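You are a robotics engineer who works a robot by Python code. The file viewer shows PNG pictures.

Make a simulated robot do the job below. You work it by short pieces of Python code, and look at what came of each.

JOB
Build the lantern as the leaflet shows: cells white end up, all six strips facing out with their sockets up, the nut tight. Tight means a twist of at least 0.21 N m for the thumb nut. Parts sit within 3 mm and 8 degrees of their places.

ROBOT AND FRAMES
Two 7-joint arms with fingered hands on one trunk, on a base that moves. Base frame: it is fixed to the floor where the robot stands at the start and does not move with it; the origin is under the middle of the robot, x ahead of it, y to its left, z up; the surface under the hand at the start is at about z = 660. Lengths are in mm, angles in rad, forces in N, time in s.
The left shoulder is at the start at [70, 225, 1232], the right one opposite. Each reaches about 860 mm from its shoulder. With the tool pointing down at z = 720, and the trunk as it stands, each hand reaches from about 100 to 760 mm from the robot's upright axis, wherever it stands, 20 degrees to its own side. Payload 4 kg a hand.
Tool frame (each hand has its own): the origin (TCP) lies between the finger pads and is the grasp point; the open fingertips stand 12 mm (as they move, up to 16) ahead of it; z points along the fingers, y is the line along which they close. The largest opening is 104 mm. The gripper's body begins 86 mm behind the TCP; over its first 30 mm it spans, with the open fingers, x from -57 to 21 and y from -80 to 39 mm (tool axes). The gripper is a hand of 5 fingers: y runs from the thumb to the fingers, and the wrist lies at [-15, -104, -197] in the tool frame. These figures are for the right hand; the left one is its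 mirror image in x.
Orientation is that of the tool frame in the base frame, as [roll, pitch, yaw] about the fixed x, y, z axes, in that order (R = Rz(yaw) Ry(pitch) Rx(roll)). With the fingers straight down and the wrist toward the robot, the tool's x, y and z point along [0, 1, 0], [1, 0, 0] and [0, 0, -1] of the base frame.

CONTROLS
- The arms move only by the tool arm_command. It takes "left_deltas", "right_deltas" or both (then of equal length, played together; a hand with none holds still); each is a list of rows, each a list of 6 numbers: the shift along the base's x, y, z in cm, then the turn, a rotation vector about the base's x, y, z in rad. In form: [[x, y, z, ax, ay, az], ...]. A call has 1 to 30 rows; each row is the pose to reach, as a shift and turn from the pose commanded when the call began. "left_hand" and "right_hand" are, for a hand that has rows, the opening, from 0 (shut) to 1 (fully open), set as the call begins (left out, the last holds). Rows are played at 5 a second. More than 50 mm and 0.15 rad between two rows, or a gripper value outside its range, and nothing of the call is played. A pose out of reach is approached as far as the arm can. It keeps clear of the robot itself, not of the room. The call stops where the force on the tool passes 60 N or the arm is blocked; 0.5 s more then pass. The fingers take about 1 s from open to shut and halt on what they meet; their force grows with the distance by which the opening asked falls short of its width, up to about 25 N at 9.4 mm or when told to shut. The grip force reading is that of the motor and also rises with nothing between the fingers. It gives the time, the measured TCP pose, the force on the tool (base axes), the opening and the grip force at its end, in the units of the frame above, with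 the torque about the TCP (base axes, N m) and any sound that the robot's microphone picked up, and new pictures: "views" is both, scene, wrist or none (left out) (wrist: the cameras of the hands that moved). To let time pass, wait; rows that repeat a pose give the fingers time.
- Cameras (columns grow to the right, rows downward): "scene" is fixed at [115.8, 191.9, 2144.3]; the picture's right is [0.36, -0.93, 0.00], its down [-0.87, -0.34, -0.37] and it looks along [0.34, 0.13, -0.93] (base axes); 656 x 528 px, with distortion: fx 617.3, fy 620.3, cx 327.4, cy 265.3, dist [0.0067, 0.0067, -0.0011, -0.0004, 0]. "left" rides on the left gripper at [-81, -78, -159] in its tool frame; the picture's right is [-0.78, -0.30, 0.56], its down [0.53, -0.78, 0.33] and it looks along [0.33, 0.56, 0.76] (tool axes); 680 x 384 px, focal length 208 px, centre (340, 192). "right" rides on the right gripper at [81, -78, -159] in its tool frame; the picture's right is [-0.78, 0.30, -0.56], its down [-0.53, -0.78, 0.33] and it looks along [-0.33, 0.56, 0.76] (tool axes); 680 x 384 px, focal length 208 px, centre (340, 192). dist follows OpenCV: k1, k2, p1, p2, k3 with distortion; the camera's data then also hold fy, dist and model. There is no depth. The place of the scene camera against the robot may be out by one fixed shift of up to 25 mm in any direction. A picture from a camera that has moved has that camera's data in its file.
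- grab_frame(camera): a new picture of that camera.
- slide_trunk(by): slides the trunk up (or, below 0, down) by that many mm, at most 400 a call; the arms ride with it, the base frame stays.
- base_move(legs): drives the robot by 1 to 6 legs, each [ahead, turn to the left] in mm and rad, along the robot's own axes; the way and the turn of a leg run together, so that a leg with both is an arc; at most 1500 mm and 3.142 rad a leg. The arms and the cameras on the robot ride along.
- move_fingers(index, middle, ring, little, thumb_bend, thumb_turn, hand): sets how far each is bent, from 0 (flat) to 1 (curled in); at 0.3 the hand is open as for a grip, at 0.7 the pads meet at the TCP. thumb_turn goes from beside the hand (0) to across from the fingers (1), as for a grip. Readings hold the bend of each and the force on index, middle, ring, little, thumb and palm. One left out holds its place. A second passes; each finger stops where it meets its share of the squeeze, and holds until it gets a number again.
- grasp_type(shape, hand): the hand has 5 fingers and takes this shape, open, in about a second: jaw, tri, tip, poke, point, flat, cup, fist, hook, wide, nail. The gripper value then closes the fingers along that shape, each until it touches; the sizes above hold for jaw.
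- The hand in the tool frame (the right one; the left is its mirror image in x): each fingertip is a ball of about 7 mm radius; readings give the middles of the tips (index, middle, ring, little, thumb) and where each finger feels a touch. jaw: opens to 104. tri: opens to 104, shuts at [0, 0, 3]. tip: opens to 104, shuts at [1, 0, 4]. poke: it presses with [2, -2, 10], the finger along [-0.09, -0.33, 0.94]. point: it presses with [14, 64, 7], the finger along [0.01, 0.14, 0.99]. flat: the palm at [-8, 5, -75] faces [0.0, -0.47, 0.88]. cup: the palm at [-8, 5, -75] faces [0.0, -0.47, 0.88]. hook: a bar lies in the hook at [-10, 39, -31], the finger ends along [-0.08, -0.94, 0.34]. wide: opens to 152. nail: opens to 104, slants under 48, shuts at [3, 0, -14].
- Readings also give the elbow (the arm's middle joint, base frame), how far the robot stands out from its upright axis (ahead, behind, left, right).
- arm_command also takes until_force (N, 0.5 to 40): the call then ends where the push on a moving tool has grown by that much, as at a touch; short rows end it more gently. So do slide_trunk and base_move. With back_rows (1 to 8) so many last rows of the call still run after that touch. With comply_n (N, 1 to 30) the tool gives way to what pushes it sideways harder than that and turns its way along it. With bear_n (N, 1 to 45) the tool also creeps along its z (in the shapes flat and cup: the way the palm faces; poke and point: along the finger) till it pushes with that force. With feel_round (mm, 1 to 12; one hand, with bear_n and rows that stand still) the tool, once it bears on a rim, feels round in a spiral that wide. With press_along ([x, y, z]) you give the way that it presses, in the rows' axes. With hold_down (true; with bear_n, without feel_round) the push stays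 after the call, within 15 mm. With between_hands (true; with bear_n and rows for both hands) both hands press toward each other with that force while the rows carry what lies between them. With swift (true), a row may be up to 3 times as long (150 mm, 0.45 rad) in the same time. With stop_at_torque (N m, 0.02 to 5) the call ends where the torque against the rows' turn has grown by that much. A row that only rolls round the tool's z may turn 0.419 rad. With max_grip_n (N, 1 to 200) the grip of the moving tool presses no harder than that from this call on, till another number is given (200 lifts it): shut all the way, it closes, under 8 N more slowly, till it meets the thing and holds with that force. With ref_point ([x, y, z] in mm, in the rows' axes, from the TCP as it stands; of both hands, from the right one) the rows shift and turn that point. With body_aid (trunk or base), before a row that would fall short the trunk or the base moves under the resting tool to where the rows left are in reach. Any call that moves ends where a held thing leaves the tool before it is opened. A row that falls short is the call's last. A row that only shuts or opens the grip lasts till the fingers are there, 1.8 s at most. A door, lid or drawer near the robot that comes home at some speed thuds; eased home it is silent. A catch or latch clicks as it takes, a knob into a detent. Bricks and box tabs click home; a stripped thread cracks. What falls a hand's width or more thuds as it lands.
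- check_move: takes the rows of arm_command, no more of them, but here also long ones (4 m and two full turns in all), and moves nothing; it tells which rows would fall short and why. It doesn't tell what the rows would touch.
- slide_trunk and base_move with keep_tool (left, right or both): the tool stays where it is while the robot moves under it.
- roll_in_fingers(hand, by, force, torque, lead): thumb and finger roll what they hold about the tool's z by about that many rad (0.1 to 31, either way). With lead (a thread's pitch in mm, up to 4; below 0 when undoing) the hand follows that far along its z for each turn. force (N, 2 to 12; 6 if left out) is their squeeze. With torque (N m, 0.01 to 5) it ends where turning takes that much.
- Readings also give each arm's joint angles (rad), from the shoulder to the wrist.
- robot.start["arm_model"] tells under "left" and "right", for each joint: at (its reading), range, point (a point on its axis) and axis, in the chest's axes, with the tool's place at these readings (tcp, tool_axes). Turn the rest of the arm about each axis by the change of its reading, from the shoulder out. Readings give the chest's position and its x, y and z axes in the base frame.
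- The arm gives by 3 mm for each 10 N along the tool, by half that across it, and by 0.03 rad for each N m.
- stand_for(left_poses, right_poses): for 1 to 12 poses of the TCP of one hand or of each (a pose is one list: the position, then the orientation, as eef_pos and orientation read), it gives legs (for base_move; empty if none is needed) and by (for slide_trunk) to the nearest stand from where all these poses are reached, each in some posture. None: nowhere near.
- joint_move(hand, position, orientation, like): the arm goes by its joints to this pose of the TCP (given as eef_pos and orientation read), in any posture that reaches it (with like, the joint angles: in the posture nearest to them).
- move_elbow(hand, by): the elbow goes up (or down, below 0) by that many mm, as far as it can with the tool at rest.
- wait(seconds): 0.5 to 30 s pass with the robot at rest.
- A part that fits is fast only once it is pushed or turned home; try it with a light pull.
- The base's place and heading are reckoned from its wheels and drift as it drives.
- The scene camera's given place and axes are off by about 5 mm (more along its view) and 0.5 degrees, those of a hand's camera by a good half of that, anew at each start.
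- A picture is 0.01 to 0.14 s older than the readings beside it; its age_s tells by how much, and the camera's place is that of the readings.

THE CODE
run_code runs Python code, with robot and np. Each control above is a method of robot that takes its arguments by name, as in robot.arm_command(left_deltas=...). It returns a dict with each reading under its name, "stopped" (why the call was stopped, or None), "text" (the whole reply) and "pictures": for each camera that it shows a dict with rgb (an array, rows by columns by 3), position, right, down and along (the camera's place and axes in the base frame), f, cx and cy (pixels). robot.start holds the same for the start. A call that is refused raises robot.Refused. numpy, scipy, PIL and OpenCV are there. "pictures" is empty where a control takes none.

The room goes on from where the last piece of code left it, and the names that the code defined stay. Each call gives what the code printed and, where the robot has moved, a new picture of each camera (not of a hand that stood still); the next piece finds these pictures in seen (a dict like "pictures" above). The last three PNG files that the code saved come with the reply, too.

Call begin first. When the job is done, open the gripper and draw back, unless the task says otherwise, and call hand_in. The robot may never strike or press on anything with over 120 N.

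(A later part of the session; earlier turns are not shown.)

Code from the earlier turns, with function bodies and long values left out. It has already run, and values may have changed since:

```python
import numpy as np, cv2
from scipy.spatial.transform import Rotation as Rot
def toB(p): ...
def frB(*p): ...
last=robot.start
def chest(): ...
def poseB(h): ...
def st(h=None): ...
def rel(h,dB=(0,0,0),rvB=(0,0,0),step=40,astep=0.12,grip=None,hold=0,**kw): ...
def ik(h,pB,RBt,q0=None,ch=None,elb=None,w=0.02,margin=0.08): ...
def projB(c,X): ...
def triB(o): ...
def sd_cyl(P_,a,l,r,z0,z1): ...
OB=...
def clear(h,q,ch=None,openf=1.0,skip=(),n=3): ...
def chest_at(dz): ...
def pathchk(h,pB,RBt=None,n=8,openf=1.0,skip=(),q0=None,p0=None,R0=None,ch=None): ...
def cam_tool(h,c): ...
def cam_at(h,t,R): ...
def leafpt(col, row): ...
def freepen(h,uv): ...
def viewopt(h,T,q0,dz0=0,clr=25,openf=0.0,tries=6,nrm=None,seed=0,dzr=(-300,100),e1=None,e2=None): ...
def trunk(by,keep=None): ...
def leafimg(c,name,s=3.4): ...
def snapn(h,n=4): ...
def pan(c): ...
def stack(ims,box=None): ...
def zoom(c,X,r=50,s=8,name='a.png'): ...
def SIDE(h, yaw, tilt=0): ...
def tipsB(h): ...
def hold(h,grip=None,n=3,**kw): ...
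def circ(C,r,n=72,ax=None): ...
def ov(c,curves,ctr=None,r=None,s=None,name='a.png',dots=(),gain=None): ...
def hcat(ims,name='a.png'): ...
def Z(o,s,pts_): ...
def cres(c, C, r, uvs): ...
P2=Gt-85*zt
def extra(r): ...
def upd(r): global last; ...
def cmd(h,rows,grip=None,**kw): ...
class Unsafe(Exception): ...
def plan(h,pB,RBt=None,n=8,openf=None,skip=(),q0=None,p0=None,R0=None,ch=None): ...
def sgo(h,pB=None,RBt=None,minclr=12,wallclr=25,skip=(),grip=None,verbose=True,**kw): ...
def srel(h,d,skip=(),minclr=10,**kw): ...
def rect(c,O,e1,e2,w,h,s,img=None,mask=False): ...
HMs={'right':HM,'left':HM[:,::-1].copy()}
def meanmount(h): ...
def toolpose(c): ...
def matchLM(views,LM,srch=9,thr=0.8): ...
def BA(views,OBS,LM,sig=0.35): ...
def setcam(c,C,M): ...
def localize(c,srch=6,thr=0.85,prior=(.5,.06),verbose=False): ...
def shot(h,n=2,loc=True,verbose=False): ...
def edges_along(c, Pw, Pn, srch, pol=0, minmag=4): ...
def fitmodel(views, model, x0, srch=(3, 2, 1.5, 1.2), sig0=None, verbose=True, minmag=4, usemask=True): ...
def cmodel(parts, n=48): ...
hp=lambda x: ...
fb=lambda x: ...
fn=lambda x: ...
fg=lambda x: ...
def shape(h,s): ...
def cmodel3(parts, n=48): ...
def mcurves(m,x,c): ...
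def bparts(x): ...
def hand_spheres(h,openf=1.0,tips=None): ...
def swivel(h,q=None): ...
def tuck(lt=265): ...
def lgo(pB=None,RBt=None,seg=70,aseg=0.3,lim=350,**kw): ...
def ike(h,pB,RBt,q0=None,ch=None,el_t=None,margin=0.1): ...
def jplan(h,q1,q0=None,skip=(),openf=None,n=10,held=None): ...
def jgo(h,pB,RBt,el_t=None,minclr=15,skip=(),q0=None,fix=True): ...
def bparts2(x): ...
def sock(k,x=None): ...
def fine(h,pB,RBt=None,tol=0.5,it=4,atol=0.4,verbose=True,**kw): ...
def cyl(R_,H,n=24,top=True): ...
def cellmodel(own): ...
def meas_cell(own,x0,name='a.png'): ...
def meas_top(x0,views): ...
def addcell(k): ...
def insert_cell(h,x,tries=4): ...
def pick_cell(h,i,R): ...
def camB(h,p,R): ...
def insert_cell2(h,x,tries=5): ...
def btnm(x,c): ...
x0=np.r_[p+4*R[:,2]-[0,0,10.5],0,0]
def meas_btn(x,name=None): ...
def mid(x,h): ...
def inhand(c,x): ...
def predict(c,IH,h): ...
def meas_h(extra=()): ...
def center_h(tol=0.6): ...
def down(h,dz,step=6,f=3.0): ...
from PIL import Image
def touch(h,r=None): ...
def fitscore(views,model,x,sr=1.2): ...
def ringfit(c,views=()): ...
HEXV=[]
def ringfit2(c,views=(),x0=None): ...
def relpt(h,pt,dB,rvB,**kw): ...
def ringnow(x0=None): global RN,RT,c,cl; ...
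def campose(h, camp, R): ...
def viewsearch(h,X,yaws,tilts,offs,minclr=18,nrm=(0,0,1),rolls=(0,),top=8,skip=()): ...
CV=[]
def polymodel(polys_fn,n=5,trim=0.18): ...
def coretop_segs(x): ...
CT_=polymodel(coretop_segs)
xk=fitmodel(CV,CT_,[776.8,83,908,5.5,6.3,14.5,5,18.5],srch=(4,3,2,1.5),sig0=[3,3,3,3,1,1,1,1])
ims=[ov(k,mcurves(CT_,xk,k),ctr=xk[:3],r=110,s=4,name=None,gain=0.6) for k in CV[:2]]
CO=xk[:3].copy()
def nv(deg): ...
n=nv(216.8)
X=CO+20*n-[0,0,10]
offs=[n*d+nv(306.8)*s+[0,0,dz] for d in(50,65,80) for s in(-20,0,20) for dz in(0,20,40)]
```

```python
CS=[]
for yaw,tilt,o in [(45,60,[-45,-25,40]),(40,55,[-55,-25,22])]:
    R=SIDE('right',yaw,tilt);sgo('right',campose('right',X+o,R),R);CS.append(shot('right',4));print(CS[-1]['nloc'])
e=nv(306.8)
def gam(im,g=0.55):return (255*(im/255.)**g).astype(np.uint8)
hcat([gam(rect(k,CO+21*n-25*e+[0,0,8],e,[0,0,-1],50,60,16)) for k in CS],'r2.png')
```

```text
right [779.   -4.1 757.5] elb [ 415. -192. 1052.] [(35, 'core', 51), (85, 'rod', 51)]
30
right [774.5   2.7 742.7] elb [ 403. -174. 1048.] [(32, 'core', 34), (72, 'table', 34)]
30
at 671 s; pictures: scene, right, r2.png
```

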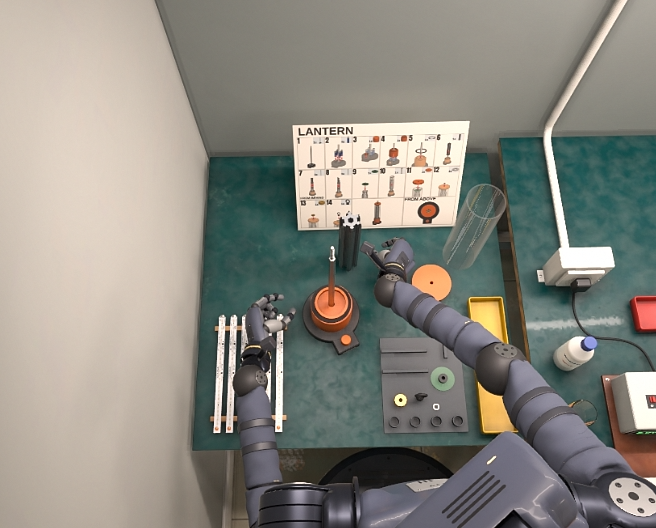

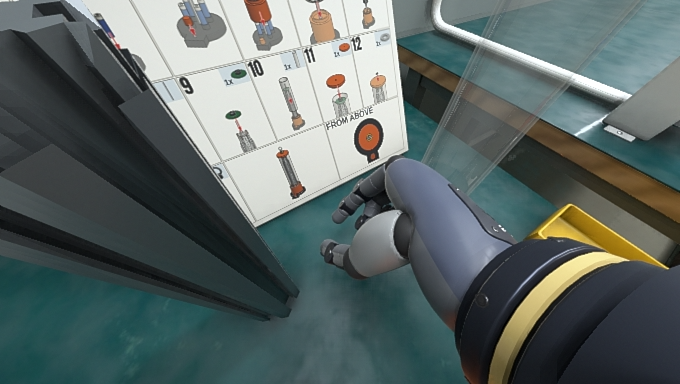

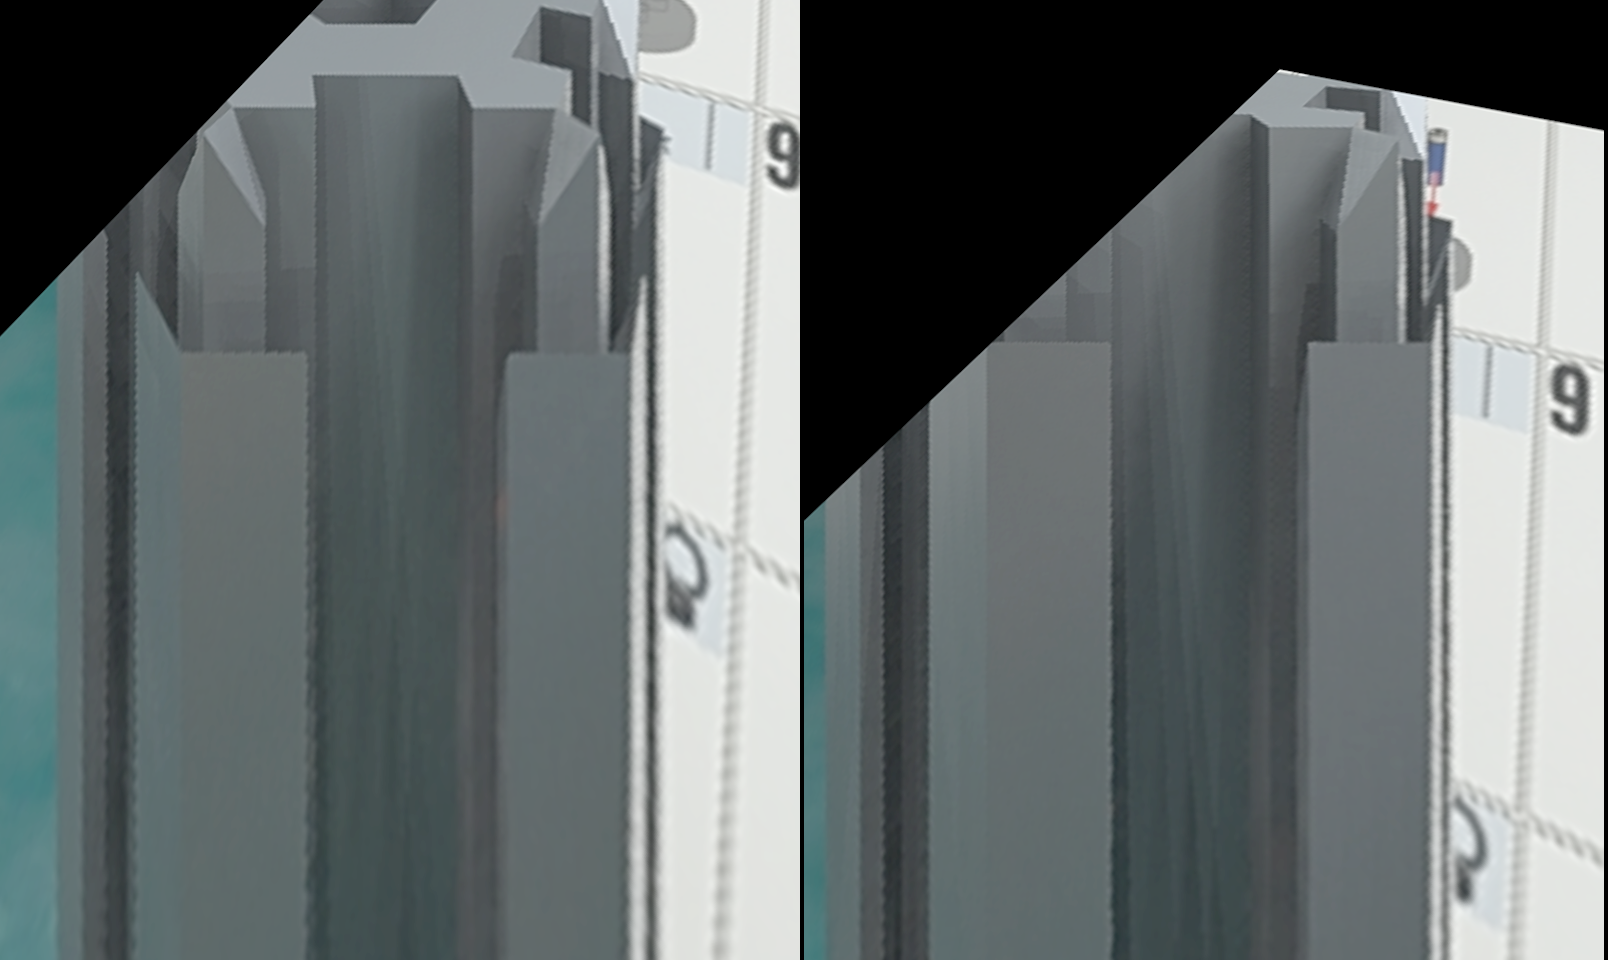

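```python
O_=CO+21*n-25*e+[0,0,8]
def r2uv(k,px,py): return projB(k,O_+e*px/16+np.array([0,0,-py/16]))
pts_={'lipL':((305,352),(306,342)),'lipR':((508,352),(505,342)),'lipR_out':((630,352),(627,342)),'lipL_out':((181,352),(184,342)),'wallR_lead':((539,222),(534,226)),'wallR_top':((598,135),(594,142)),'seatR':((472,107),(465,127)),'seatRR':((556,107),(552,127))}
for nm,(p1,p2) in pts_.items():
    X_,er=triB([(CS[0],*r2uv(CS[0],*p1)),(CS[1],*r2uv(CS[1],*p2))]);d=X_-CO;print(nm,'n %.2f e %.2f z %.2f'%(d@n,d@e,d[2]),er)
for k in CS:d=toB(k['position'])-CO;print(d@n,d@e,d[2])
```

```text
lipL n 22.44 e -6.05 z -12.74 [array([-0.3,  0.1]), array([ 0.4, -0.1])]
lipR n 22.27 e 6.23 z -12.85 [array([-0.6,  0.2]), array([ 0.8, -0.2])]
lipR_out n 22.30 e 13.66 z -12.83 [array([-0.5,  0.1]), array([ 0.6, -0.1])]
lipL_out n 22.53 e -13.53 z -12.69 [array([-0.,  0.]), array([ 0., -0.])]
wallR_lead n 20.10 e 8.87 z -6.45 [array([-0.7,  0.1]), array([ 0.9, -0.1])]
wallR_top n 19.62 e 12.86 z -1.21 [array([-0.5,  0.1]), array([ 0.6, -0. ])]
seatR n 17.13 e 5.41 z -0.79 [array([-0.6,  0.1]), array([ 0.8, -0. ])]
seatRR n 17.26 e 11.09 z -0.74 [array([-0.1,  0. ]), array([ 0.1, -0. ])]
71.12848654856796 -8.42723000217017 28.955341818782017
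78.28270652409068 -14.65184068962548 12.350216609170616
at 671 s; pictures: none, as the robot has not moved
```

```python
def rodsegs(x):
    a,l,z,th,r=x[:5];C=np.array([a,l,z]);V=[C+r*nv(th+60*k) for k in range(6)]
    return [(V[2],V[2]-[0,0,25]),(V[3],V[3]-[0,0,25]),(V[4],V[4]-[0,0,25]),(V[5],V[5]-[0,0,25]),(V[2],V[3]),(V[3],V[4]),(V[4],V[5])]
RM=polymodel(rodsegs,n=6)
xrod=fitmodel(HEXV[1:],RM,[631.2,128.8,1040,25,6.8],srch=(2,1.5,1.2),sig0=[1,1,1,3,1],usemask=False)
hcat([ov(k,mcurves(RM,xrod,k),ctr=xrod[:3],r=30,s=12,name=None) for k in HEXV[1:]],'r2.png')
OB['core']=lambda P_:sd_cyl(P_,775.6,82.1,27,660,910.4)
Rc=SIDE('right',66.8,0);Rc2=SIDE('right',85,0)
def chz(z):
    ch=chest();ch=(ch[0].copy(),)+tuple(ch[1:]);ch[0][2]=z;return ch
for cz in(1141,1191,1241,1341):
  q=None
  for p_,R_ in [([775.6,82.1,850],Rc),([775.6,82.1,1050],Rc),([775.6,82.1,1300],Rc),([631,129,1300],Rc2),([631,129,1100],Rc2),([631,129,944],Rc2)]:
    q,e,el,w=ik('right',p_,R_,q,chz(cz));print(cz,p_,round(e,1),q,el.round(),clear('right',q,chz(cz),.5,skip=['core','rod'],n=1))
```

```text
fit [ 630.8   129.02 1042.38   24.89    6.85] n [40, 41] med 0.25
1141 [775.6, 82.1, 850] 0.0 [ 0.53 -0.15 -0.51  1.   -0.27  0.05  1.98] [ 330. -204.  869.] [(82, 'lant', 44)]
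1141 [775.6, 82.1, 1050] 0.0 [ 0.73 -0.04 -0.63  1.45  0.03 -0.52  1.93] [ 383. -238.  907.] [(117, 'bottle', 64)]
1141 [775.6, 82.1, 1300] 0.0 [ 1.24 -0.12 -0.52  1.4   0.27 -0.95  1.88] [ 466. -214. 1053.] [(181, 'bottle', 64)]
1141 [631, 129, 1300] 0.0 [ 1.16 -0.1  -0.57  1.77  0.5  -1.11  1.86] [ 457. -219. 1024.] [(159, 'bottle', 64)]
1141 [631, 129, 1100] 0.0 [ 0.69  0.04 -0.73  1.86  0.35 -0.73  1.78] [ 372. -262.  895.] [(102, 'bottle', 64)]
1141 [631, 129, 944] 0.0 [ 0.47  0.12 -0.83  1.65  0.29 -0.31  1.71] [ 312. -285.  853.] [(57, 'bench2', 64)]
1191 [775.6, 82.1, 850] 0.0 [ 0.56 -0.18 -0.51  0.76 -0.02  0.24  1.72] [ 338. -194.  927.] [(82, 'lant', 44)]
1191 [775.6, 82.1, 1050] 0.0 [ 0.62 -0.11 -0.53  1.38  0.07 -0.4   1.73] [ 355. -217.  934.] [(154, 'bottle', 64)]
1191 [775.6, 82.1, 1300] 0.0 [ 1.08 -0.18 -0.44  1.46  0.19 -0.92  1.76] [ 445. -195. 1054.] [(199, 'bottle', 64)]
1191 [631, 129, 1300] 0.0 [ 0.97 -0.15 -0.53  1.83  0.44 -1.08  1.74] [ 429. -202. 1022.] [(175, 'bottle', 64)]
1191 [631, 129, 1100] 0.0 [ 0.55  0.01 -0.69  1.82  0.38 -0.63  1.62] [ 335. -253.  917.] [(128, 'bench2', 64)]
1191 [631, 129, 944] 0.0 [ 0.42  0.11 -0.84  1.54  0.39 -0.17  1.57] [ 298. -283.  895.] [(97, 'bench2', 64)]
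1241 [775.6, 82.1, 850] 0.0 [ 0.74 -0.23 -0.82  0.27  0.43  0.57  1.6 ] [ 377. -172. 1016.] [(82, 'lant', 44)]
1241 [775.6, 82.1, 1050] 0.0 [ 0.55 -0.14 -0.49  1.29  0.15 -0.27  1.57] [ 336. -207.  973.] [(154, 'tube', 44)]
1241 [775.6, 82.1, 1300] 0.0 [ 0.93 -0.23 -0.39  1.5   0.15 -0.85  1.66] [ 419. -181. 1065.] [(221, 'bottle', 64)]
1241 [631, 129, 1300] 0.0 [ 0.81 -0.18 -0.52  1.86  0.4  -1.02  1.63] [ 396. -194. 1030.] [(195, 'bottle', 64)]
1241 [631, 129, 1100] 0.0 [ 0.45  0.01 -0.69  1.75  0.43 -0.51  1.49] [ 309. -253.  950.] [(159, 'bench2', 64)]
1241 [631, 129, 944] 0.0 [ 0.42  0.11 -0.9   1.39  0.45 -0.01  1.51] [ 296. -284.  945.] [(124, 'lant', 22)]
1341 [775.6, 82.1, 850] 51.6 [ 0.69 -0.32  0.02  0.12 -0.48  0.56  1.66] [ 367. -159. 1112.] [(115, 'lant', 26)]
1341 [775.6, 82.1, 1050] 0.0 [ 0.53 -0.15 -0.51  1.   -0.25  0.05  1.96] [ 330. -204. 1069.] [(154, 'tube', 44)]
1341 [775.6, 82.1, 1300] 0.0 [ 0.81 -0.06 -0.6   1.49  0.08 -0.63  1.88] [ 400. -231. 1125.] [(238, 'bottle', 64)]
1341 [631, 129, 1300] 0.0 [ 0.72  0.07 -0.77  1.86  0.33 -0.71  1.85] [ 379. -272. 1102.] [(205, 'bottle', 64)]
1341 [631, 129, 1100] 0.0 [ 0.45  0.13 -0.87  1.55  0.24 -0.18  1.76] [ 305. -289. 1050.] [(188, 'psu', 64)]
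1341 [631, 129, 944] 0.0 [ 0.43  0.03 -0.96  0.99  0.19  0.33  1.75] [ 299. -255. 1045.] [(124, 'lant', 22)]
at 671 s; pictures: r2.png
```

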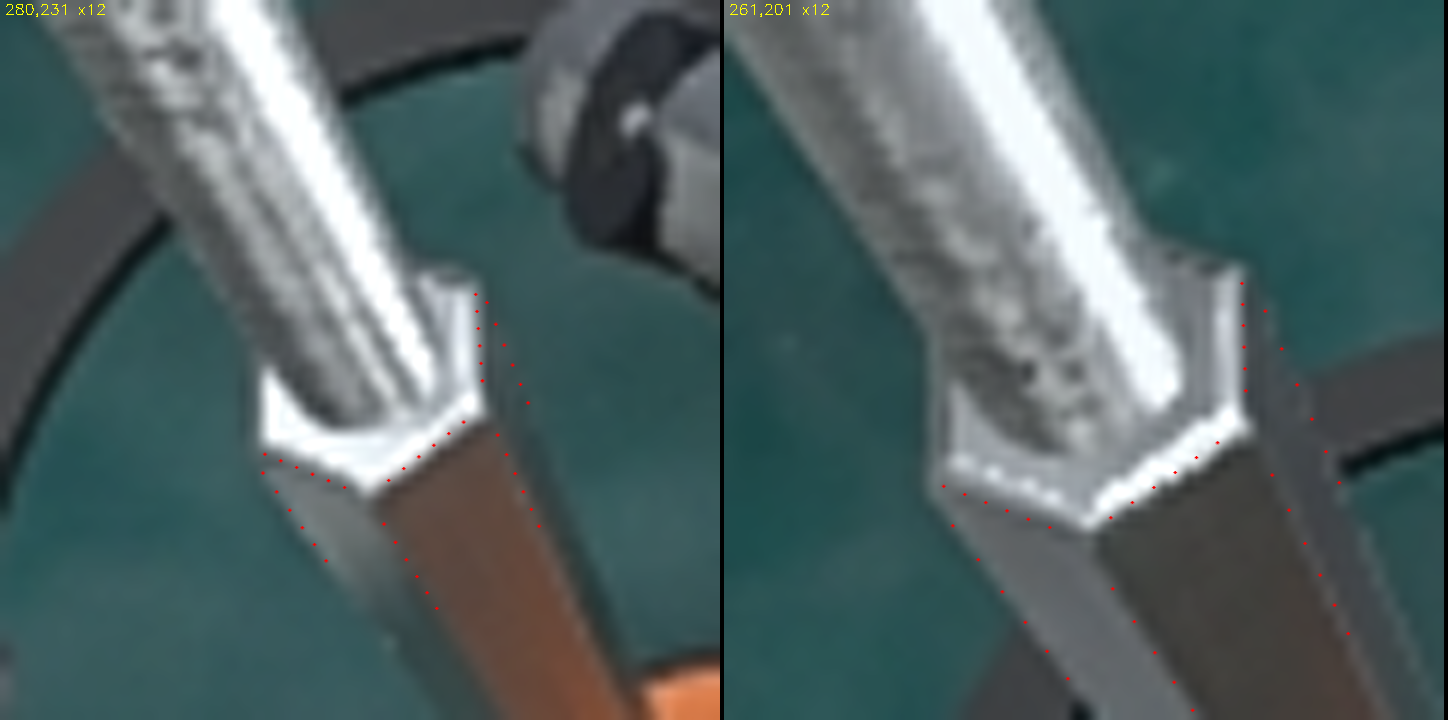

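```python
def lview(X,pts,yaws,tilts,dists,dirs,dzs,ch=None,minclr=25,top=8,h='left',skip=()):
    out=[]
    for yaw in yaws:
      for tilt in tilts:
        R=SIDE(h,yaw,tilt)
        for d in dists:
          for di in dirs:
            for dz in dzs:
              cp=np.array(X)+d*nv(di)+[0,0,dz];pt=campose(h,cp,R);cam=camB(h,pt,R)
              if ((frB(np.array(pts,float))-cam['position'])@cam['along']).min()<25:continue
              uv=projB(cam,pts)
              if uv.min()<12 or uv[:,0].max()>668 or uv[:,1].max()>372:continue
              if HMs[h][uv[:,1].astype(int),uv[:,0].astype(int)].min()==0:continue
              S=hand_spheres(h,.2);W=S[:,:3]@R.T+pt
              if (np.hypot(W[:,0]-X[0],W[:,1]-X[1])-S[:,3]).min()<minclr+27:continue
              out.append((d,yaw,tilt,di,dz,pt,uv.mean(0)))
    out.sort(key=lambda t:t[0]);res=[]
    for d,yaw,tilt,di,dz,pt,uv in out[:200]:
        q,e,el=ike(h,pt,SIDE(h,yaw,tilt),ch=ch);cl_=clear(h,q,ch,openf=.2,skip=skip)
        if e<2 and cl_[0][0]>=minclr:
            print(d,yaw,tilt,di,dz,pt.round(),uv.round(),cl_[:2],q);res.append((pt,SIDE(h,yaw,tilt)))
            if len(res)>=top:break
    return res
B3=np.array([630.8,129.0,0])
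pts_=np.vstack([circ(B3+[0,0,1030],27,6),circ(B3+[0,0,1135],27,6)])
res=lview(B3+[0,0,1075],pts_,(-60,-45,-30,-15,0),(-15,0,15),(100,120),(120,140,160,180),(0,),ch=chz(1191),top=12)
```

```text
at 671 s; pictures: none, as the robot has not moved
```

```python
res=lview(B3+[0,0,1075],pts_,(-75,-60,-45,-30,-15,0,15),(-30,-15,0,15),(100,125,150),(120,140,160,180,200),(0,25,50),ch=chz(1191),top=14,minclr=20)
```

```text
at 671 s; pictures: none, as the robot has not moved
```

```python
R=SIDE('left',-20,0);cp=B3+[0,0,1100]+125*nv(160);pt=campose('left',cp,R);cam=camB('left',pt,R)
print(pt,toB(cam['position']));print(projB(cam,pts_).round())
S=hand_spheres('left',.2);W=S[:,:3]@R.T+pt;print((np.hypot(W[:,0]-B3[0],W[:,1]-B3[1])-S[:,3]).min())
q,e,el=ike('left',pt,R,ch=chz(1191));print(q,e,el,clear('left',q,chz(1191),openf=.2))
Image.fromarray(HMs['left'].astype(np.uint8)*(255 if HMs['left'].max()==1 else 1)).save('r2.png')
```

```text
[ 691.79  191.2  1020.87] [ 513.34  171.75 1100.  ]
[[378. 308.]
 [355. 283.]
 [337. 300.]
 [348. 363.]
 [382. 395.]
 [393. 357.]
 [378. 308.]
 [547. 238.]
 [526. 200.]
 [554. 199.]
 [639. 268.]
 [664. 325.]
 [602. 292.]
 [547. 238.]]
30.744487180551552
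[ 0.1   0.19 -0.22  2.05 -0.74 -0.79  2.38] 0.003927848112610862 [205.52 247.69 869.76] [(25, 'rod', 30), (140, 'core', 34), (152, 'wall', 64)]
at 671 s; pictures: r2.png
```

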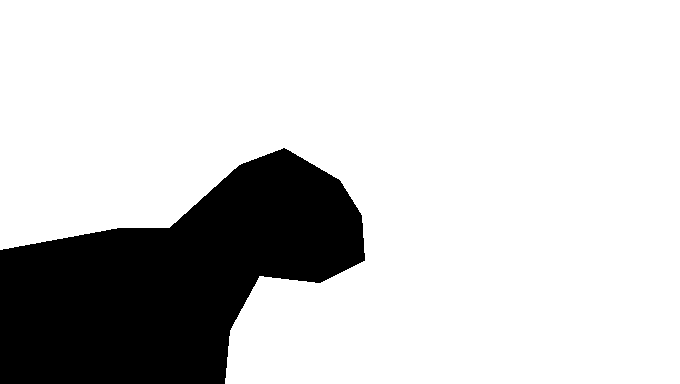

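```python
pts_=np.vstack([circ(B3+[0,0,1035],25,6),circ(B3+[0,0,1115],25,6)])
res=lview(B3+[0,0,1075],pts_,(-120,-105,-90,-75,-60,-45,-30),(0,15,30,45,60),(100,125,150),(100,120,140,160,180,200),(0,25,50),ch=chz(1191),top=14,minclr=15)
```

```text
125 -60 15 120 50 [ 705.  160. 1007.] [473. 287.] [(38, 'rod', 30), (112, 'core', 6)] [ 0.25  0.18  0.15  1.92  0.75 -0.93  0.93]
150 -90 30 100 50 [684. 177. 976.] [525. 205.] [(43, 'rod', 34), (56, 'wall', 65)] [ 0.5   0.17  0.35  1.6   1.03 -1.53  0.3 ]
150 -60 0 120 0 [705. 159. 996.] [499. 277.] [(39, 'rod', 30), (104, 'core', 6)] [ 0.16  0.18  0.13  1.81  1.09 -0.63  0.76]
150 -60 0 120 25 [ 705.  159. 1021.] [454. 294.] [(39, 'rod', 30), (124, 'core', 6)] [ 0.19  0.18  0.14  1.86  1.01 -0.68  0.85]
150 -60 15 120 50 [ 692.  182. 1007.] [485. 282.] [(48, 'rod', 34), (113, 'wall', 65)] [ 0.22  0.17  0.23  1.94  0.81 -0.98  0.87]
150 -30 30 160 50 [616. 199. 976.] [530. 207.] [(43, 'rod', 34), (151, 'wall', 64)] [-0.    0.18 -0.05  2.34 -0.17 -1.22  1.57]
at 671 s; pictures: none, as the robot has not moved
```

```python
sgo('right',[745,-25,800],SIDE('right',55,45))
sgo('right',[740,-10,900],SIDE('right',66.8,5))
shape('right','jaw');hold('right',0.8,n=3)
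LO=(np.array([700,168,1000.]),SIDE('left',-60,0))
p,R=poseB('left')
jgo('left',[640,250,950],SIDE('left',-55,15))
trunk(-50)
jgo('left',*LO)
c=shot('right');cl=shot('left');print(cl['nloc'],last['right_fingertips'])
```

```text
right [745.6 -25.7 799.7] elb [ 410. -324. 1045.] [(68, 'tube', 41), (71, 'core', 34)]
right [737.9 -10.6 899.5] elb [ 293. -298.  944.] [(64, 'core', 34), (69, 'tube', 41)]
left [640.3 250.6 950. ] elb [133. 350. 952.] plan [157. 250. 916.] [(51, 'lant', 34, 0.1), (62, 'wall', 65, 1.0)]
trunk None 1191.8
solution.py:74: UserWarning: Gimbal lock detected. Setting third angle to zero since it is not possible to uniquely determine all angles.
left [698.5 169.  999.7] elb [217. 268. 877.] plan [223. 250. 874.] [(40, 'rod', 33, 1.0), (57, 'wall', 64, 0.1)]
13 [[5.6, 49.1, 4.3], [-10.3, 48.2, 3.9], [-27.9, 49.4, -0.3], [-43.5, 50.3, -15.2], [-0.2, -50.7, 3.0]]
at 681 s; pictures: scene, right, left
```

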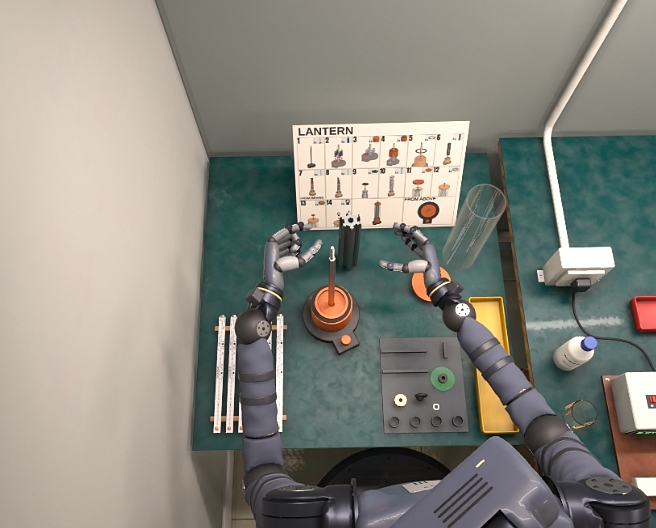

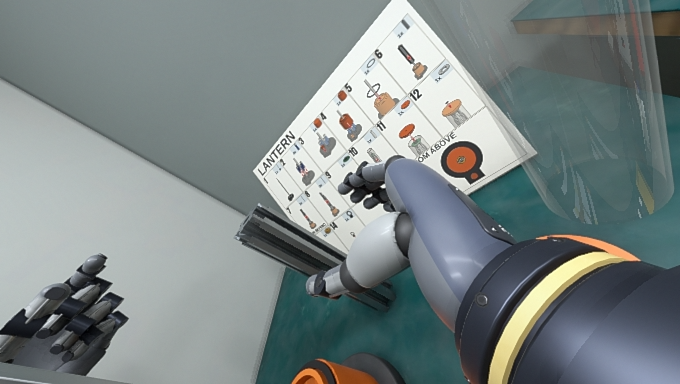

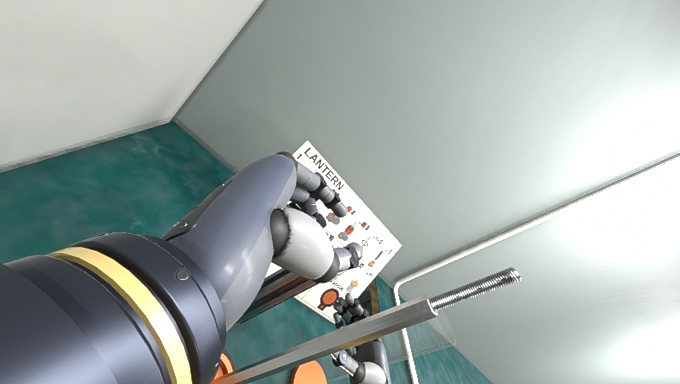

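```python
Gc=np.array([CO[0],CO[1],858.])-Rc@np.array([0,0,3.5])
hold('right',0.72,n=2)
sgo('right',Gc-60*Rc[:,2],Rc)
c=fine('right',Gc-55*Rc[:,2],Rc,tol=1,it=2)
r=rel('right',55*Rc[:,2],step=8,until_force=2.5);print(r['stopped'])
c=fine('right',Gc,Rc,tol=0.6,it=2)
print(last['right_fingertips'])
def coresegs(x,h0=0,h1=250.7):
    # x: top centre a,l,z, tiltA, tiltL, theta
    R=Rot.from_rotvec(np.radians([x[3],x[4],0])).as_matrix();return R
zoom(c,Gc+[0,0,20],100,4,'r2.png')
```

```text
right [750.6  25.5 857.6] elb [ 285. -208.  893.] [(37, 'core', 13), (99, 'tube', 41)]
 fine [2.81 2.37 0.93] [-0.1   0.11  0.12] 38
 fine [-0.32  2.    0.61] [-0.1   0.14  0.11] 37
 fine [-0.14  0.94  0.57] [-0.11  0.08  0.08] 37
None
 fine [-0.63  1.9   0.67] [-0.05  0.1  -0.36] 35
 fine [ 0.15 -0.19 -0.48] [-0.04  0.03  0.11] 35
[[5.8, 43.7, 3.5], [-11.1, 44.1, 3.6], [-26.8, 45.4, 0.1], [-41.9, 45.8, -14.3], [0.1, -46.6, 3.0]]
r2.png origin 220 121 scale 4
at 690 s; pictures: scene, right, r2.png
```

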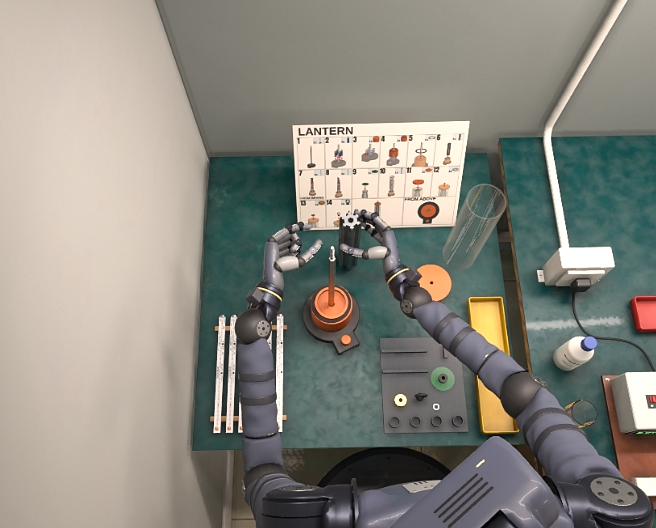

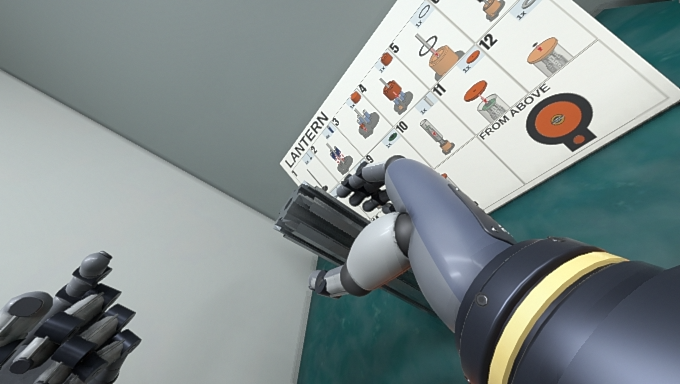

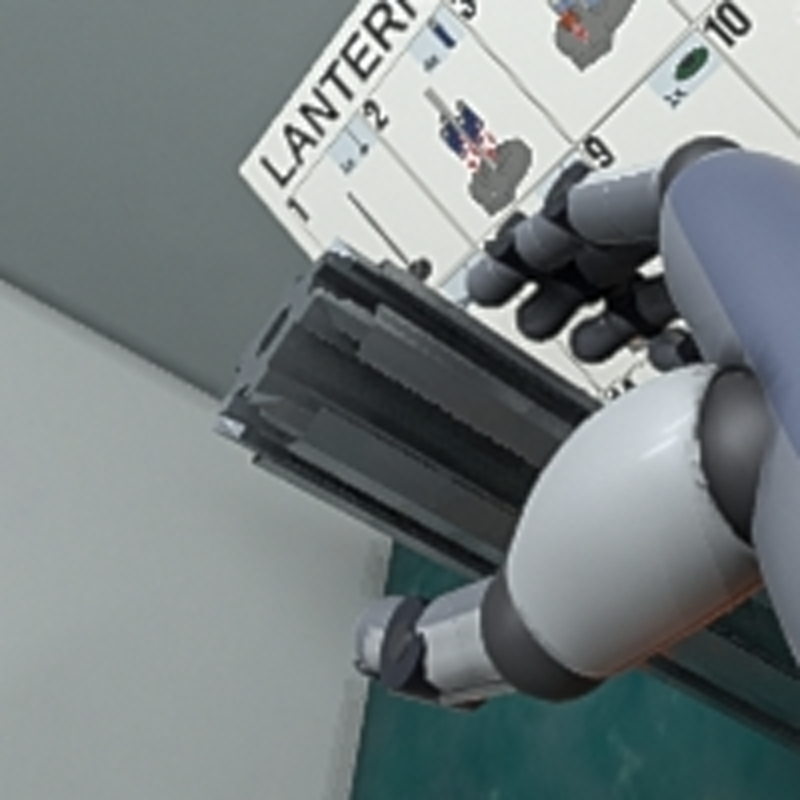

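```python
r=upd(robot.wait(seconds=0.6));F0=np.array(r['right_mean force']);print(F0)
r=hold('right',0.52,n=3);touch('right')
r=hold('right',0.0,n=6,max_grip_n=22);touch('right');st('right');print(last['right_fingertips'])
r=rel('right',[0,0,10],step=3,hold=2);touch('right')
r=upd(robot.wait(seconds=1.0));print(toB(np.array(r['right_mean force'])-F0));st('right');print(last['right_fingertips'])
c=shot('right');cl=shot('left')
```

```text
[ 0.17  0.3  -0.13]
[] gap 53.7 ff [0.0, 0.0, 0.1, 0.0, 0.0, 0.0] tips [6.6, 32.6, 4.0] [-0.3, -35.3, 3.1]
['right_touch: [[5.9, 22.9, -0.9], [-11.5, 22.6, 8.2], [-26.5, 23.5, -1.5], [-42.7, 22.9, -9.6], [0.0, -23.3, -2.3]]'] gap 36.3 ff [11.8, 9.0, 3.9, 1.5, 23.5, 0.1] tips [5.7, 23.8, 4.1] [-0.1, -26.8, 3.3]
right B [774.68  79.6  857.5 ] z [0.396, 0.918, -0.004] y [0.918, -0.396, 0.001] F [0.36 0.61 0.5 ] T [-0.08, -0.15, 0.0] gap 36.3 gf 22.4 ff [11.8, 9.0, 3.9, 1.5, 23.5, 0.1] elb [ 372.23 -245.25  943.9 ] q [0.7, -0.0, -1.02, 0.83, 1.23, 0.33, 0.97]
[[5.7, 23.8, 4.1], [-10.0, 25.4, 2.8], [-27.2, 26.6, 1.3], [-43.7, 27.8, -11.9], [-0.1, -26.8, 3.3]]
['right_touch: [[6.0, 23.1, -1.7], [-13.7, 23.1, 8.0], [-27.0, 23.3, -2.0], [-43.0, 23.0, -9.8], [-0.1, -23.4, -2.1]]'] gap 36.2 ff [12.5, 9.2, 3.8, 1.1, 23.6, 0.0] tips [6.3, 24.4, 4.3] [-0.1, -26.8, 3.3]
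[-0.3  -0.48 -6.32]
right B [775.06  79.98 869.7 ] z [0.397, 0.918, -0.006] y [0.918, -0.397, -0.005] F [-0.77 -0.55 -6.3 ] T [-0.02, -0.0, -0.01] gap 36.2 gf 22.1 ff [12.5, 9.5, 4.0, 1.1, 23.5, 0.1] elb [ 370.02 -246.94  943.6 ] q [0.68, 0.0, -0.99, 0.88, 1.3, 0.29, 0.86]
[[6.3, 24.4, 4.3], [-11.8, 24.6, 2.0], [-27.2, 26.6, 1.3], [-43.7, 27.8, -11.9], [-0.1, -26.8, 3.3]]
at 697 s; pictures: scene, right
```

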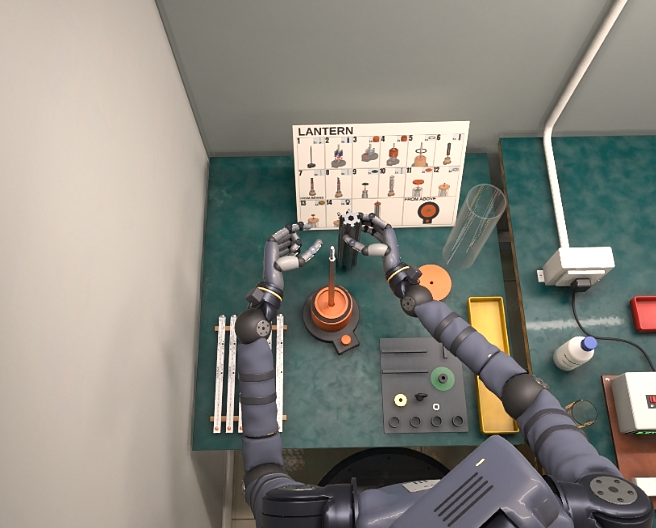

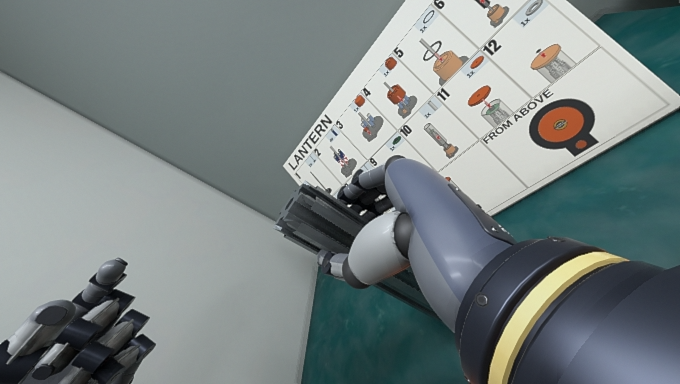

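```python
def coremodel(hr=(0,238.7),bottom=False,top=False,AP=23.4,n=14):
    # x: bottom centre a,l,z, tiltA, tiltL, theta(vertex)
    def m(x,c):
        R=Rot.from_rotvec(np.radians([x[3],x[4],0])).as_matrix();cp=R.T@(toB(c['position'])-x[:3]);Pw=[];Pn=[];V=[]
        def seg(A,B,v,n):
            s=np.linspace(.1,.9,n)[:,None];P_=A+(B-A)*s;Pw.append(P_);Pn.append(P_+(B-A)/np.linalg.norm(B-A)*.3);V.append(np.full(n,v))
        t3=np.tan(np.pi/6);f=[(cp-AP*nv(x[5]+30+60*k))[:2]@nv(x[5]+30+60*k)[:2]/np.hypot(*cp[:2]) for k in range(6)]
        Z=lambda h:np.array([0,0,h])
        for k in range(6):
            nn=nv(x[5]+30+60*k);e=nv(x[5]+120+60*k);vtx=AP*nn-AP*t3*e
            seg(vtx+Z(hr[0]),vtx+Z(hr[1]),(f[k]>0)!=(f[k-1]>0),n)
            for s in(-1,1):
                seg(AP*nn+6*s*e+Z(hr[0]),AP*nn+6*s*e+Z(hr[1]),f[k]>0.45 and s*(cp@e)>-10,n)
                if bottom:seg(AP*nn+6*s*e,AP*nn+AP*t3*s*e,f[k]>0.1,3)
                if top:seg(AP*nn+6*s*e+Z(238.7),AP*nn+AP*t3*s*e+Z(238.7),f[k]>0.3,3)
        return np.vstack(Pw)@R.T+x[:3],np.vstack(Pn)@R.T+x[:3],np.concatenate(V)
    return m
c0=c
r=upd(robot.wait(seconds=6));touch('right');c=shot('right')
g=lambda k:cv2.cvtColor(k['rgb'],cv2.COLOR_RGB2GRAY).astype(np.float32)[185:250,275:335]
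print(cv2.phaseCorrelate(g(c0),g(c)))
CMt=coremodel((200,238),top=True,n=8)
xk1=fitmodel([c],CMt,[775.6,82.1,671.5,0,0,6.8],sig0=[1,1,2,.2,.2,2],srch=(2,1.5,1.2),usemask=False)
hcat([ov(c,mcurves(CMt,xk1,c),r=50,s=9,name=None,gain=.6),gam(zoom(c0,(305,215),50,9,None),.6)],'r2.png')
```

```text
['right_touch: [[6.3, 23.2, -0.6], [-11.4, 22.6, 8.2], [-28.2, 23.5, -0.3], [-43.3, 24.4, -7.8], [-0.9, -24.5, -2.8]]'] gap 34.9 ff [12.1, 12.0, 5.0, 0.9, 22.8, 0.0] tips [6.3, 24.4, 4.3] [-1.1, -26.2, 3.2]
((0.048759467587988325, 0.17507278902324686), 0.9827868980390054)
fit [775.83  82.63 671.6   -0.02   0.09   8.41] n [42] med 0.19
at 703 s; pictures: scene, r2.png
```

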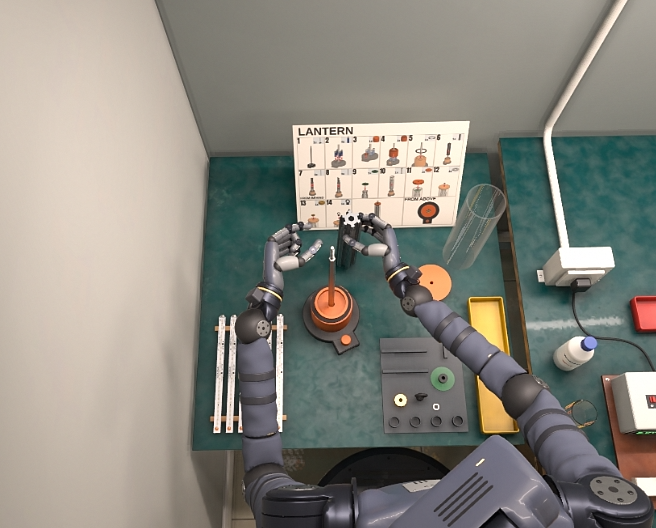

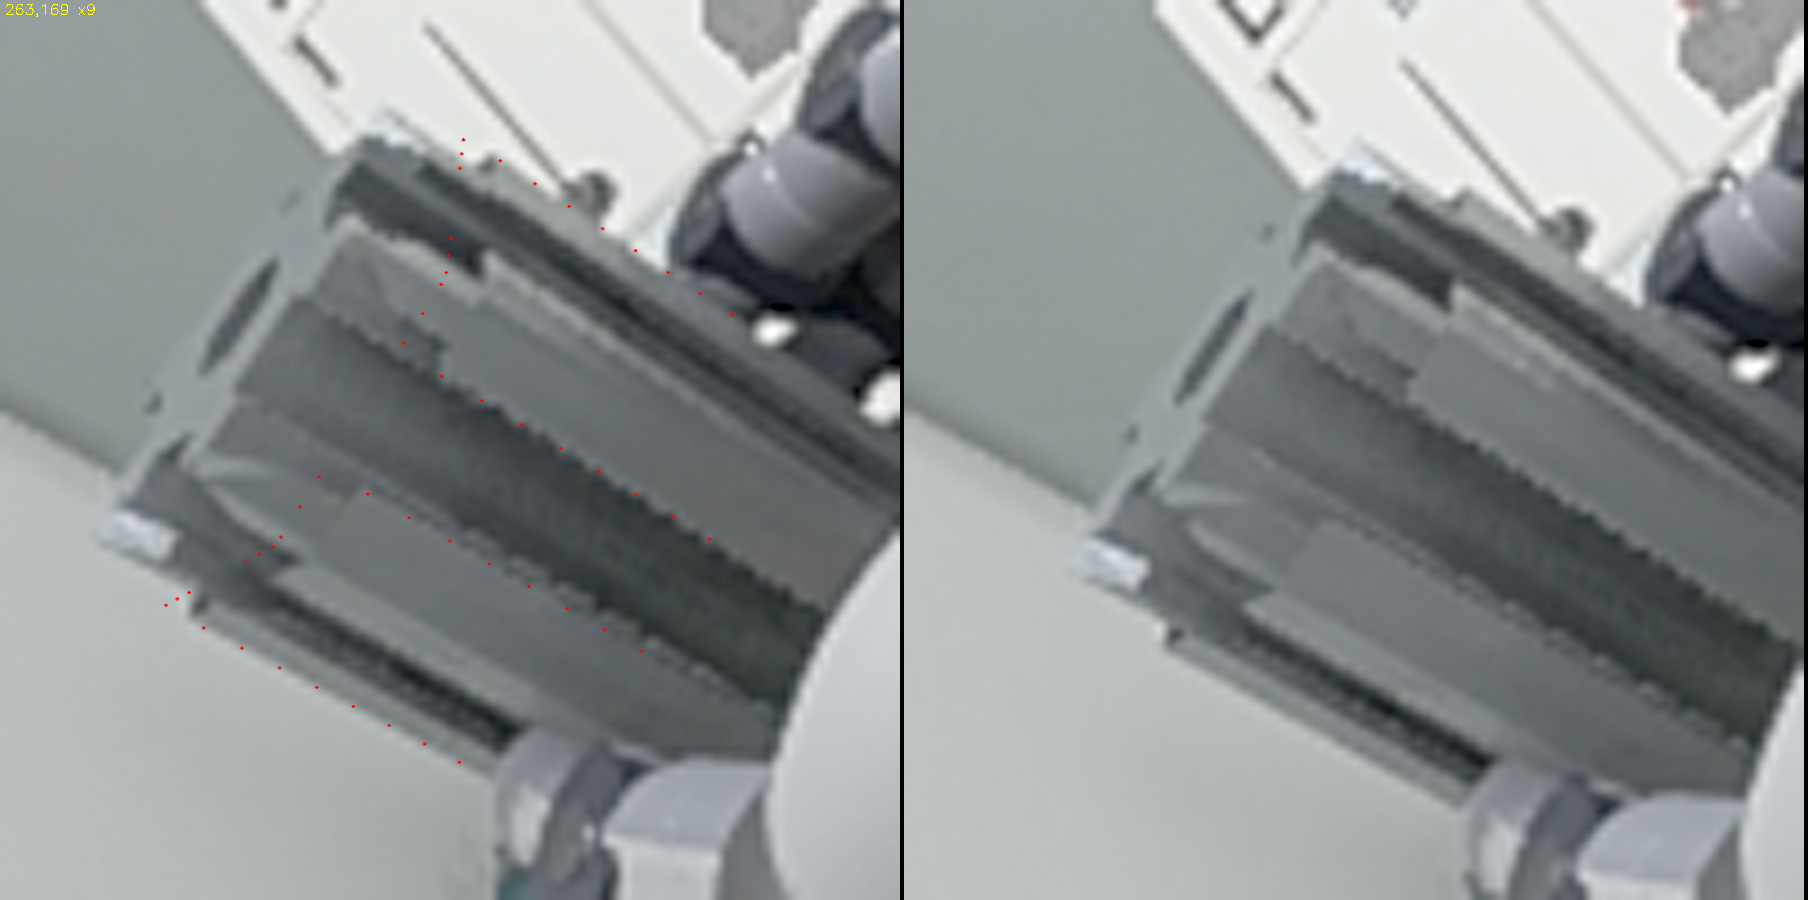

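```python
del OB['core']
p,R=poseB('right')
sgo('right',[p[0]-10,p[1],1100],Rc,step=25);touch('right')
sgo('right',[p[0]-20,p[1],1325],Rc,step=25);touch('right')
Rc2=SIDE('right',84.9,0)
P2=np.array([630.8,129,1325.])-Rc2@np.array([0,0,3.5])
sgo('right',P2,Rc2,step=20);touch('right')
r=upd(robot.wait(seconds=0.6));st('right')
c=shot('right');cl=shot('left');print(c['nloc'],cl['nloc'])
CMb=coremodel((2,60),bottom=True)
x0=[630.8,129,1126,0,0,24.9]
ov(cl,mcurves(CMb,x0,cl)+[np.array([[630.8,129,z] for z in(1042.4,1094.5)])],r=110,s=4,name='r2.png',gain=.6)
```

```text
right [ 765.1   79.5 1099.4] elb [ 443. -331. 1057.] [(91, 'rod', 30), (124, 'bottle', 64)]
['right_touch: [[5.9, 24.2, -1.3], [-10.7, 22.5, 7.9], [-27.9, 23.0, -1.5], [-42.3, 23.1, -9.2], [-0.7, -22.9, -1.7]]'] gap 34.9 ff [14.5, 11.1, 3.4, 0.4, 23.6, 0.0] tips [5.8, 25.4, 4.7] [0.1, -26.0, 1.8]
Traceback (most recent call last):
  File "code158", line 4, in <module>
    sgo('right',[p[0]-20,p[1],1325],Rc,step=25);touch('right')
    ~~~^^^^^^^^^^^^^^^^^^^^^^^^^^^^^^^^^^^^^^^^
  File "code51", line 18, in sgo
    if bad or e>3: raise Unsafe(f'{h} to {pB}: ikerr {e:.1f} q {q} elb {el.round()} {w[:3]}')
                   ^^^^^^^^^^^^^^^^^^^^^^^^^^^^^^^^^^^^^^^^^^^^^^^^^^^^^^^^^^^^^^^^^^^^^^^^^^
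Unsafe: right to [np.float64(755.0603236475642), np.float64(79.98246499910421), 1325]: ikerr 20.6 q [ 2.45  0.   -2.55  1.49  2.84  0.49  1.47] elb [ 373. -251. 1435.] [(97, 'rod', 30, 0.12), (188, 'tube', 41, 0.12), (261, 'leaf', 23, 0.12)]
at 705 s; pictures: scene, right
```

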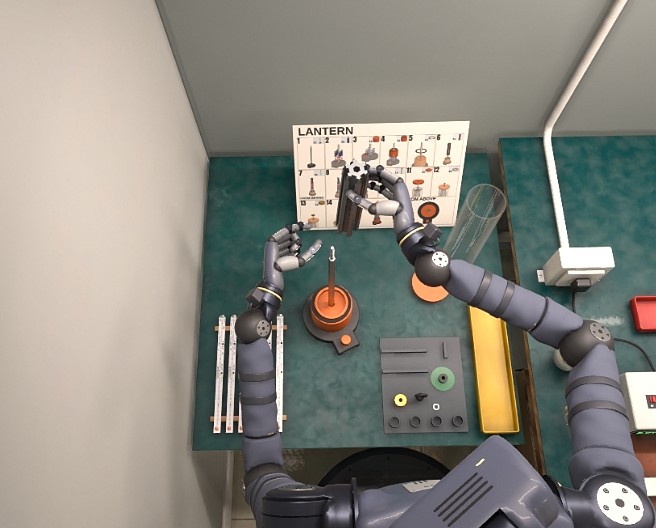

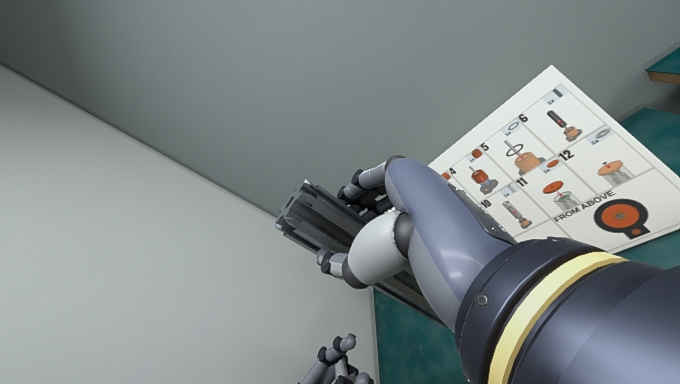

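```python
st('right')
r=upd(robot.move_elbow(hand='right',by=-70));st('right')
trunk(150,keep='left');st('right');st('left');touch('right')
p,R=poseB('right')
q,e,el,w=plan('right',[p[0]-15,p[1],1325],Rc);print(q,e,el,w[:2])
Rc2=SIDE('right',84.9,0)
P2=np.array([630.8,129,1325.])-Rc2@np.array([0,0,3.5])
q,e,el,w=plan('right',P2,Rc2,q0=q,p0=np.array([p[0]-15,p[1],1325]),R0=Rc);print(q,e,el,w[:2])
q,e,el,w=plan('right',P2-[0,0,373],Rc2,q0=q,p0=P2,R0=Rc2);print(q,e,el,w[:2])
```

```text
right B [ 765.14   79.53 1099.4 ] z [0.392, 0.92, 0.005] y [0.92, -0.392, 0.003] F [-0.68  0.71 -5.4 ] T [-0.07, 0.01, 0.01] gap 34.9 gf 22.1 ff [14.5, 11.1, 3.4, 0.4, 23.6, 0.0] elb [ 443.12 -331.47 1057.3 ] q [1.12, 0.27, -1.27, 1.51, 2.86, 0.62, -0.21]
  >> right hand out of reach, approached as far as the arm can: row 1
right B [ 765.01   80.01 1100.7 ] z [0.392, 0.92, 0.006] y [0.92, -0.392, 0.002] F [-0.14  1.25 -6.6 ] T [-0.04, 0.02, 0.03] gap 34.9 gf 21.8 ff [14.5, 11.1, 3.4, 0.4, 23.7, 0.0] elb [ 443.12 -331.47 1057.3 ] q [1.12, 0.27, -1.27, 1.5, 2.86, 0.61, -0.21]
trunk None 1341.0
right B [ 765.35   79.77 1249.5 ] z [0.392, 0.92, 0.005] y [0.92, -0.392, 0.003] F [-0.55  0.77 -6.2 ] T [-0.04, 0.01, 0.0] gap 35.0 gf 21.8 ff [13.9, 11.2, 3.8, 0.7, 24.2, 0.1] elb [ 443.42 -331.27 1209.2 ] q [1.13, 0.28, -1.29, 1.51, 2.86, 0.62, -0.19]
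left B [700.26 168.79 998.8 ] z [0.496, -0.868, -0.002] y [0.868, 0.496, -0.0] F [-0.91  0.16  0.5 ] T [0.0, -0.04, -0.03] gap 29.1 gf 0.1 ff [0.0, 0.1, 0.0, 0.1, 0.1, 0.0] elb [ 207.57  230.17 1018.2 ] q [0.1, 0.11, 0.18, 1.41, 1.72, -0.59, -0.07]
['right_touch: [[5.6, 23.3, -1.4], [-11.7, 23.4, 7.7], [-27.2, 22.8, -1.4], [-42.0, 22.6, -7.7], [-0.1, -24.1, -1.0]]'] gap 35.0 ff [13.9, 11.2, 3.8, 0.7, 24.2, 0.1] tips [6.0, 22.9, 4.1] [-0.9, -25.6, 2.7]
[ 1.97  0.18 -2.25  1.59  2.84  0.8   0.9 ] 14.838201413802794 [ 456.97 -305.85 1455.41] [(165, 'rod', 44, 0.12), (286, 'tube', 41, 0.12)]
[ 2.25  0.02 -2.45  1.88  2.73  0.91  1.27] 11.691819082744031 [ 417.69 -255.16 1535.35] [(180, 'rod', 27, 1.0), (316, 'wall', 34, 1.0)]
[ 1.16 -0.09 -2.55  1.04  2.18  1.06  1.28] 0.00033876593155242123 [ 444.98 -220.81 1196.09] [(10, 'rod', 34, 0.62), (132, 'lant', 23, 1.0)]
at 709 s; pictures: scene, right
```

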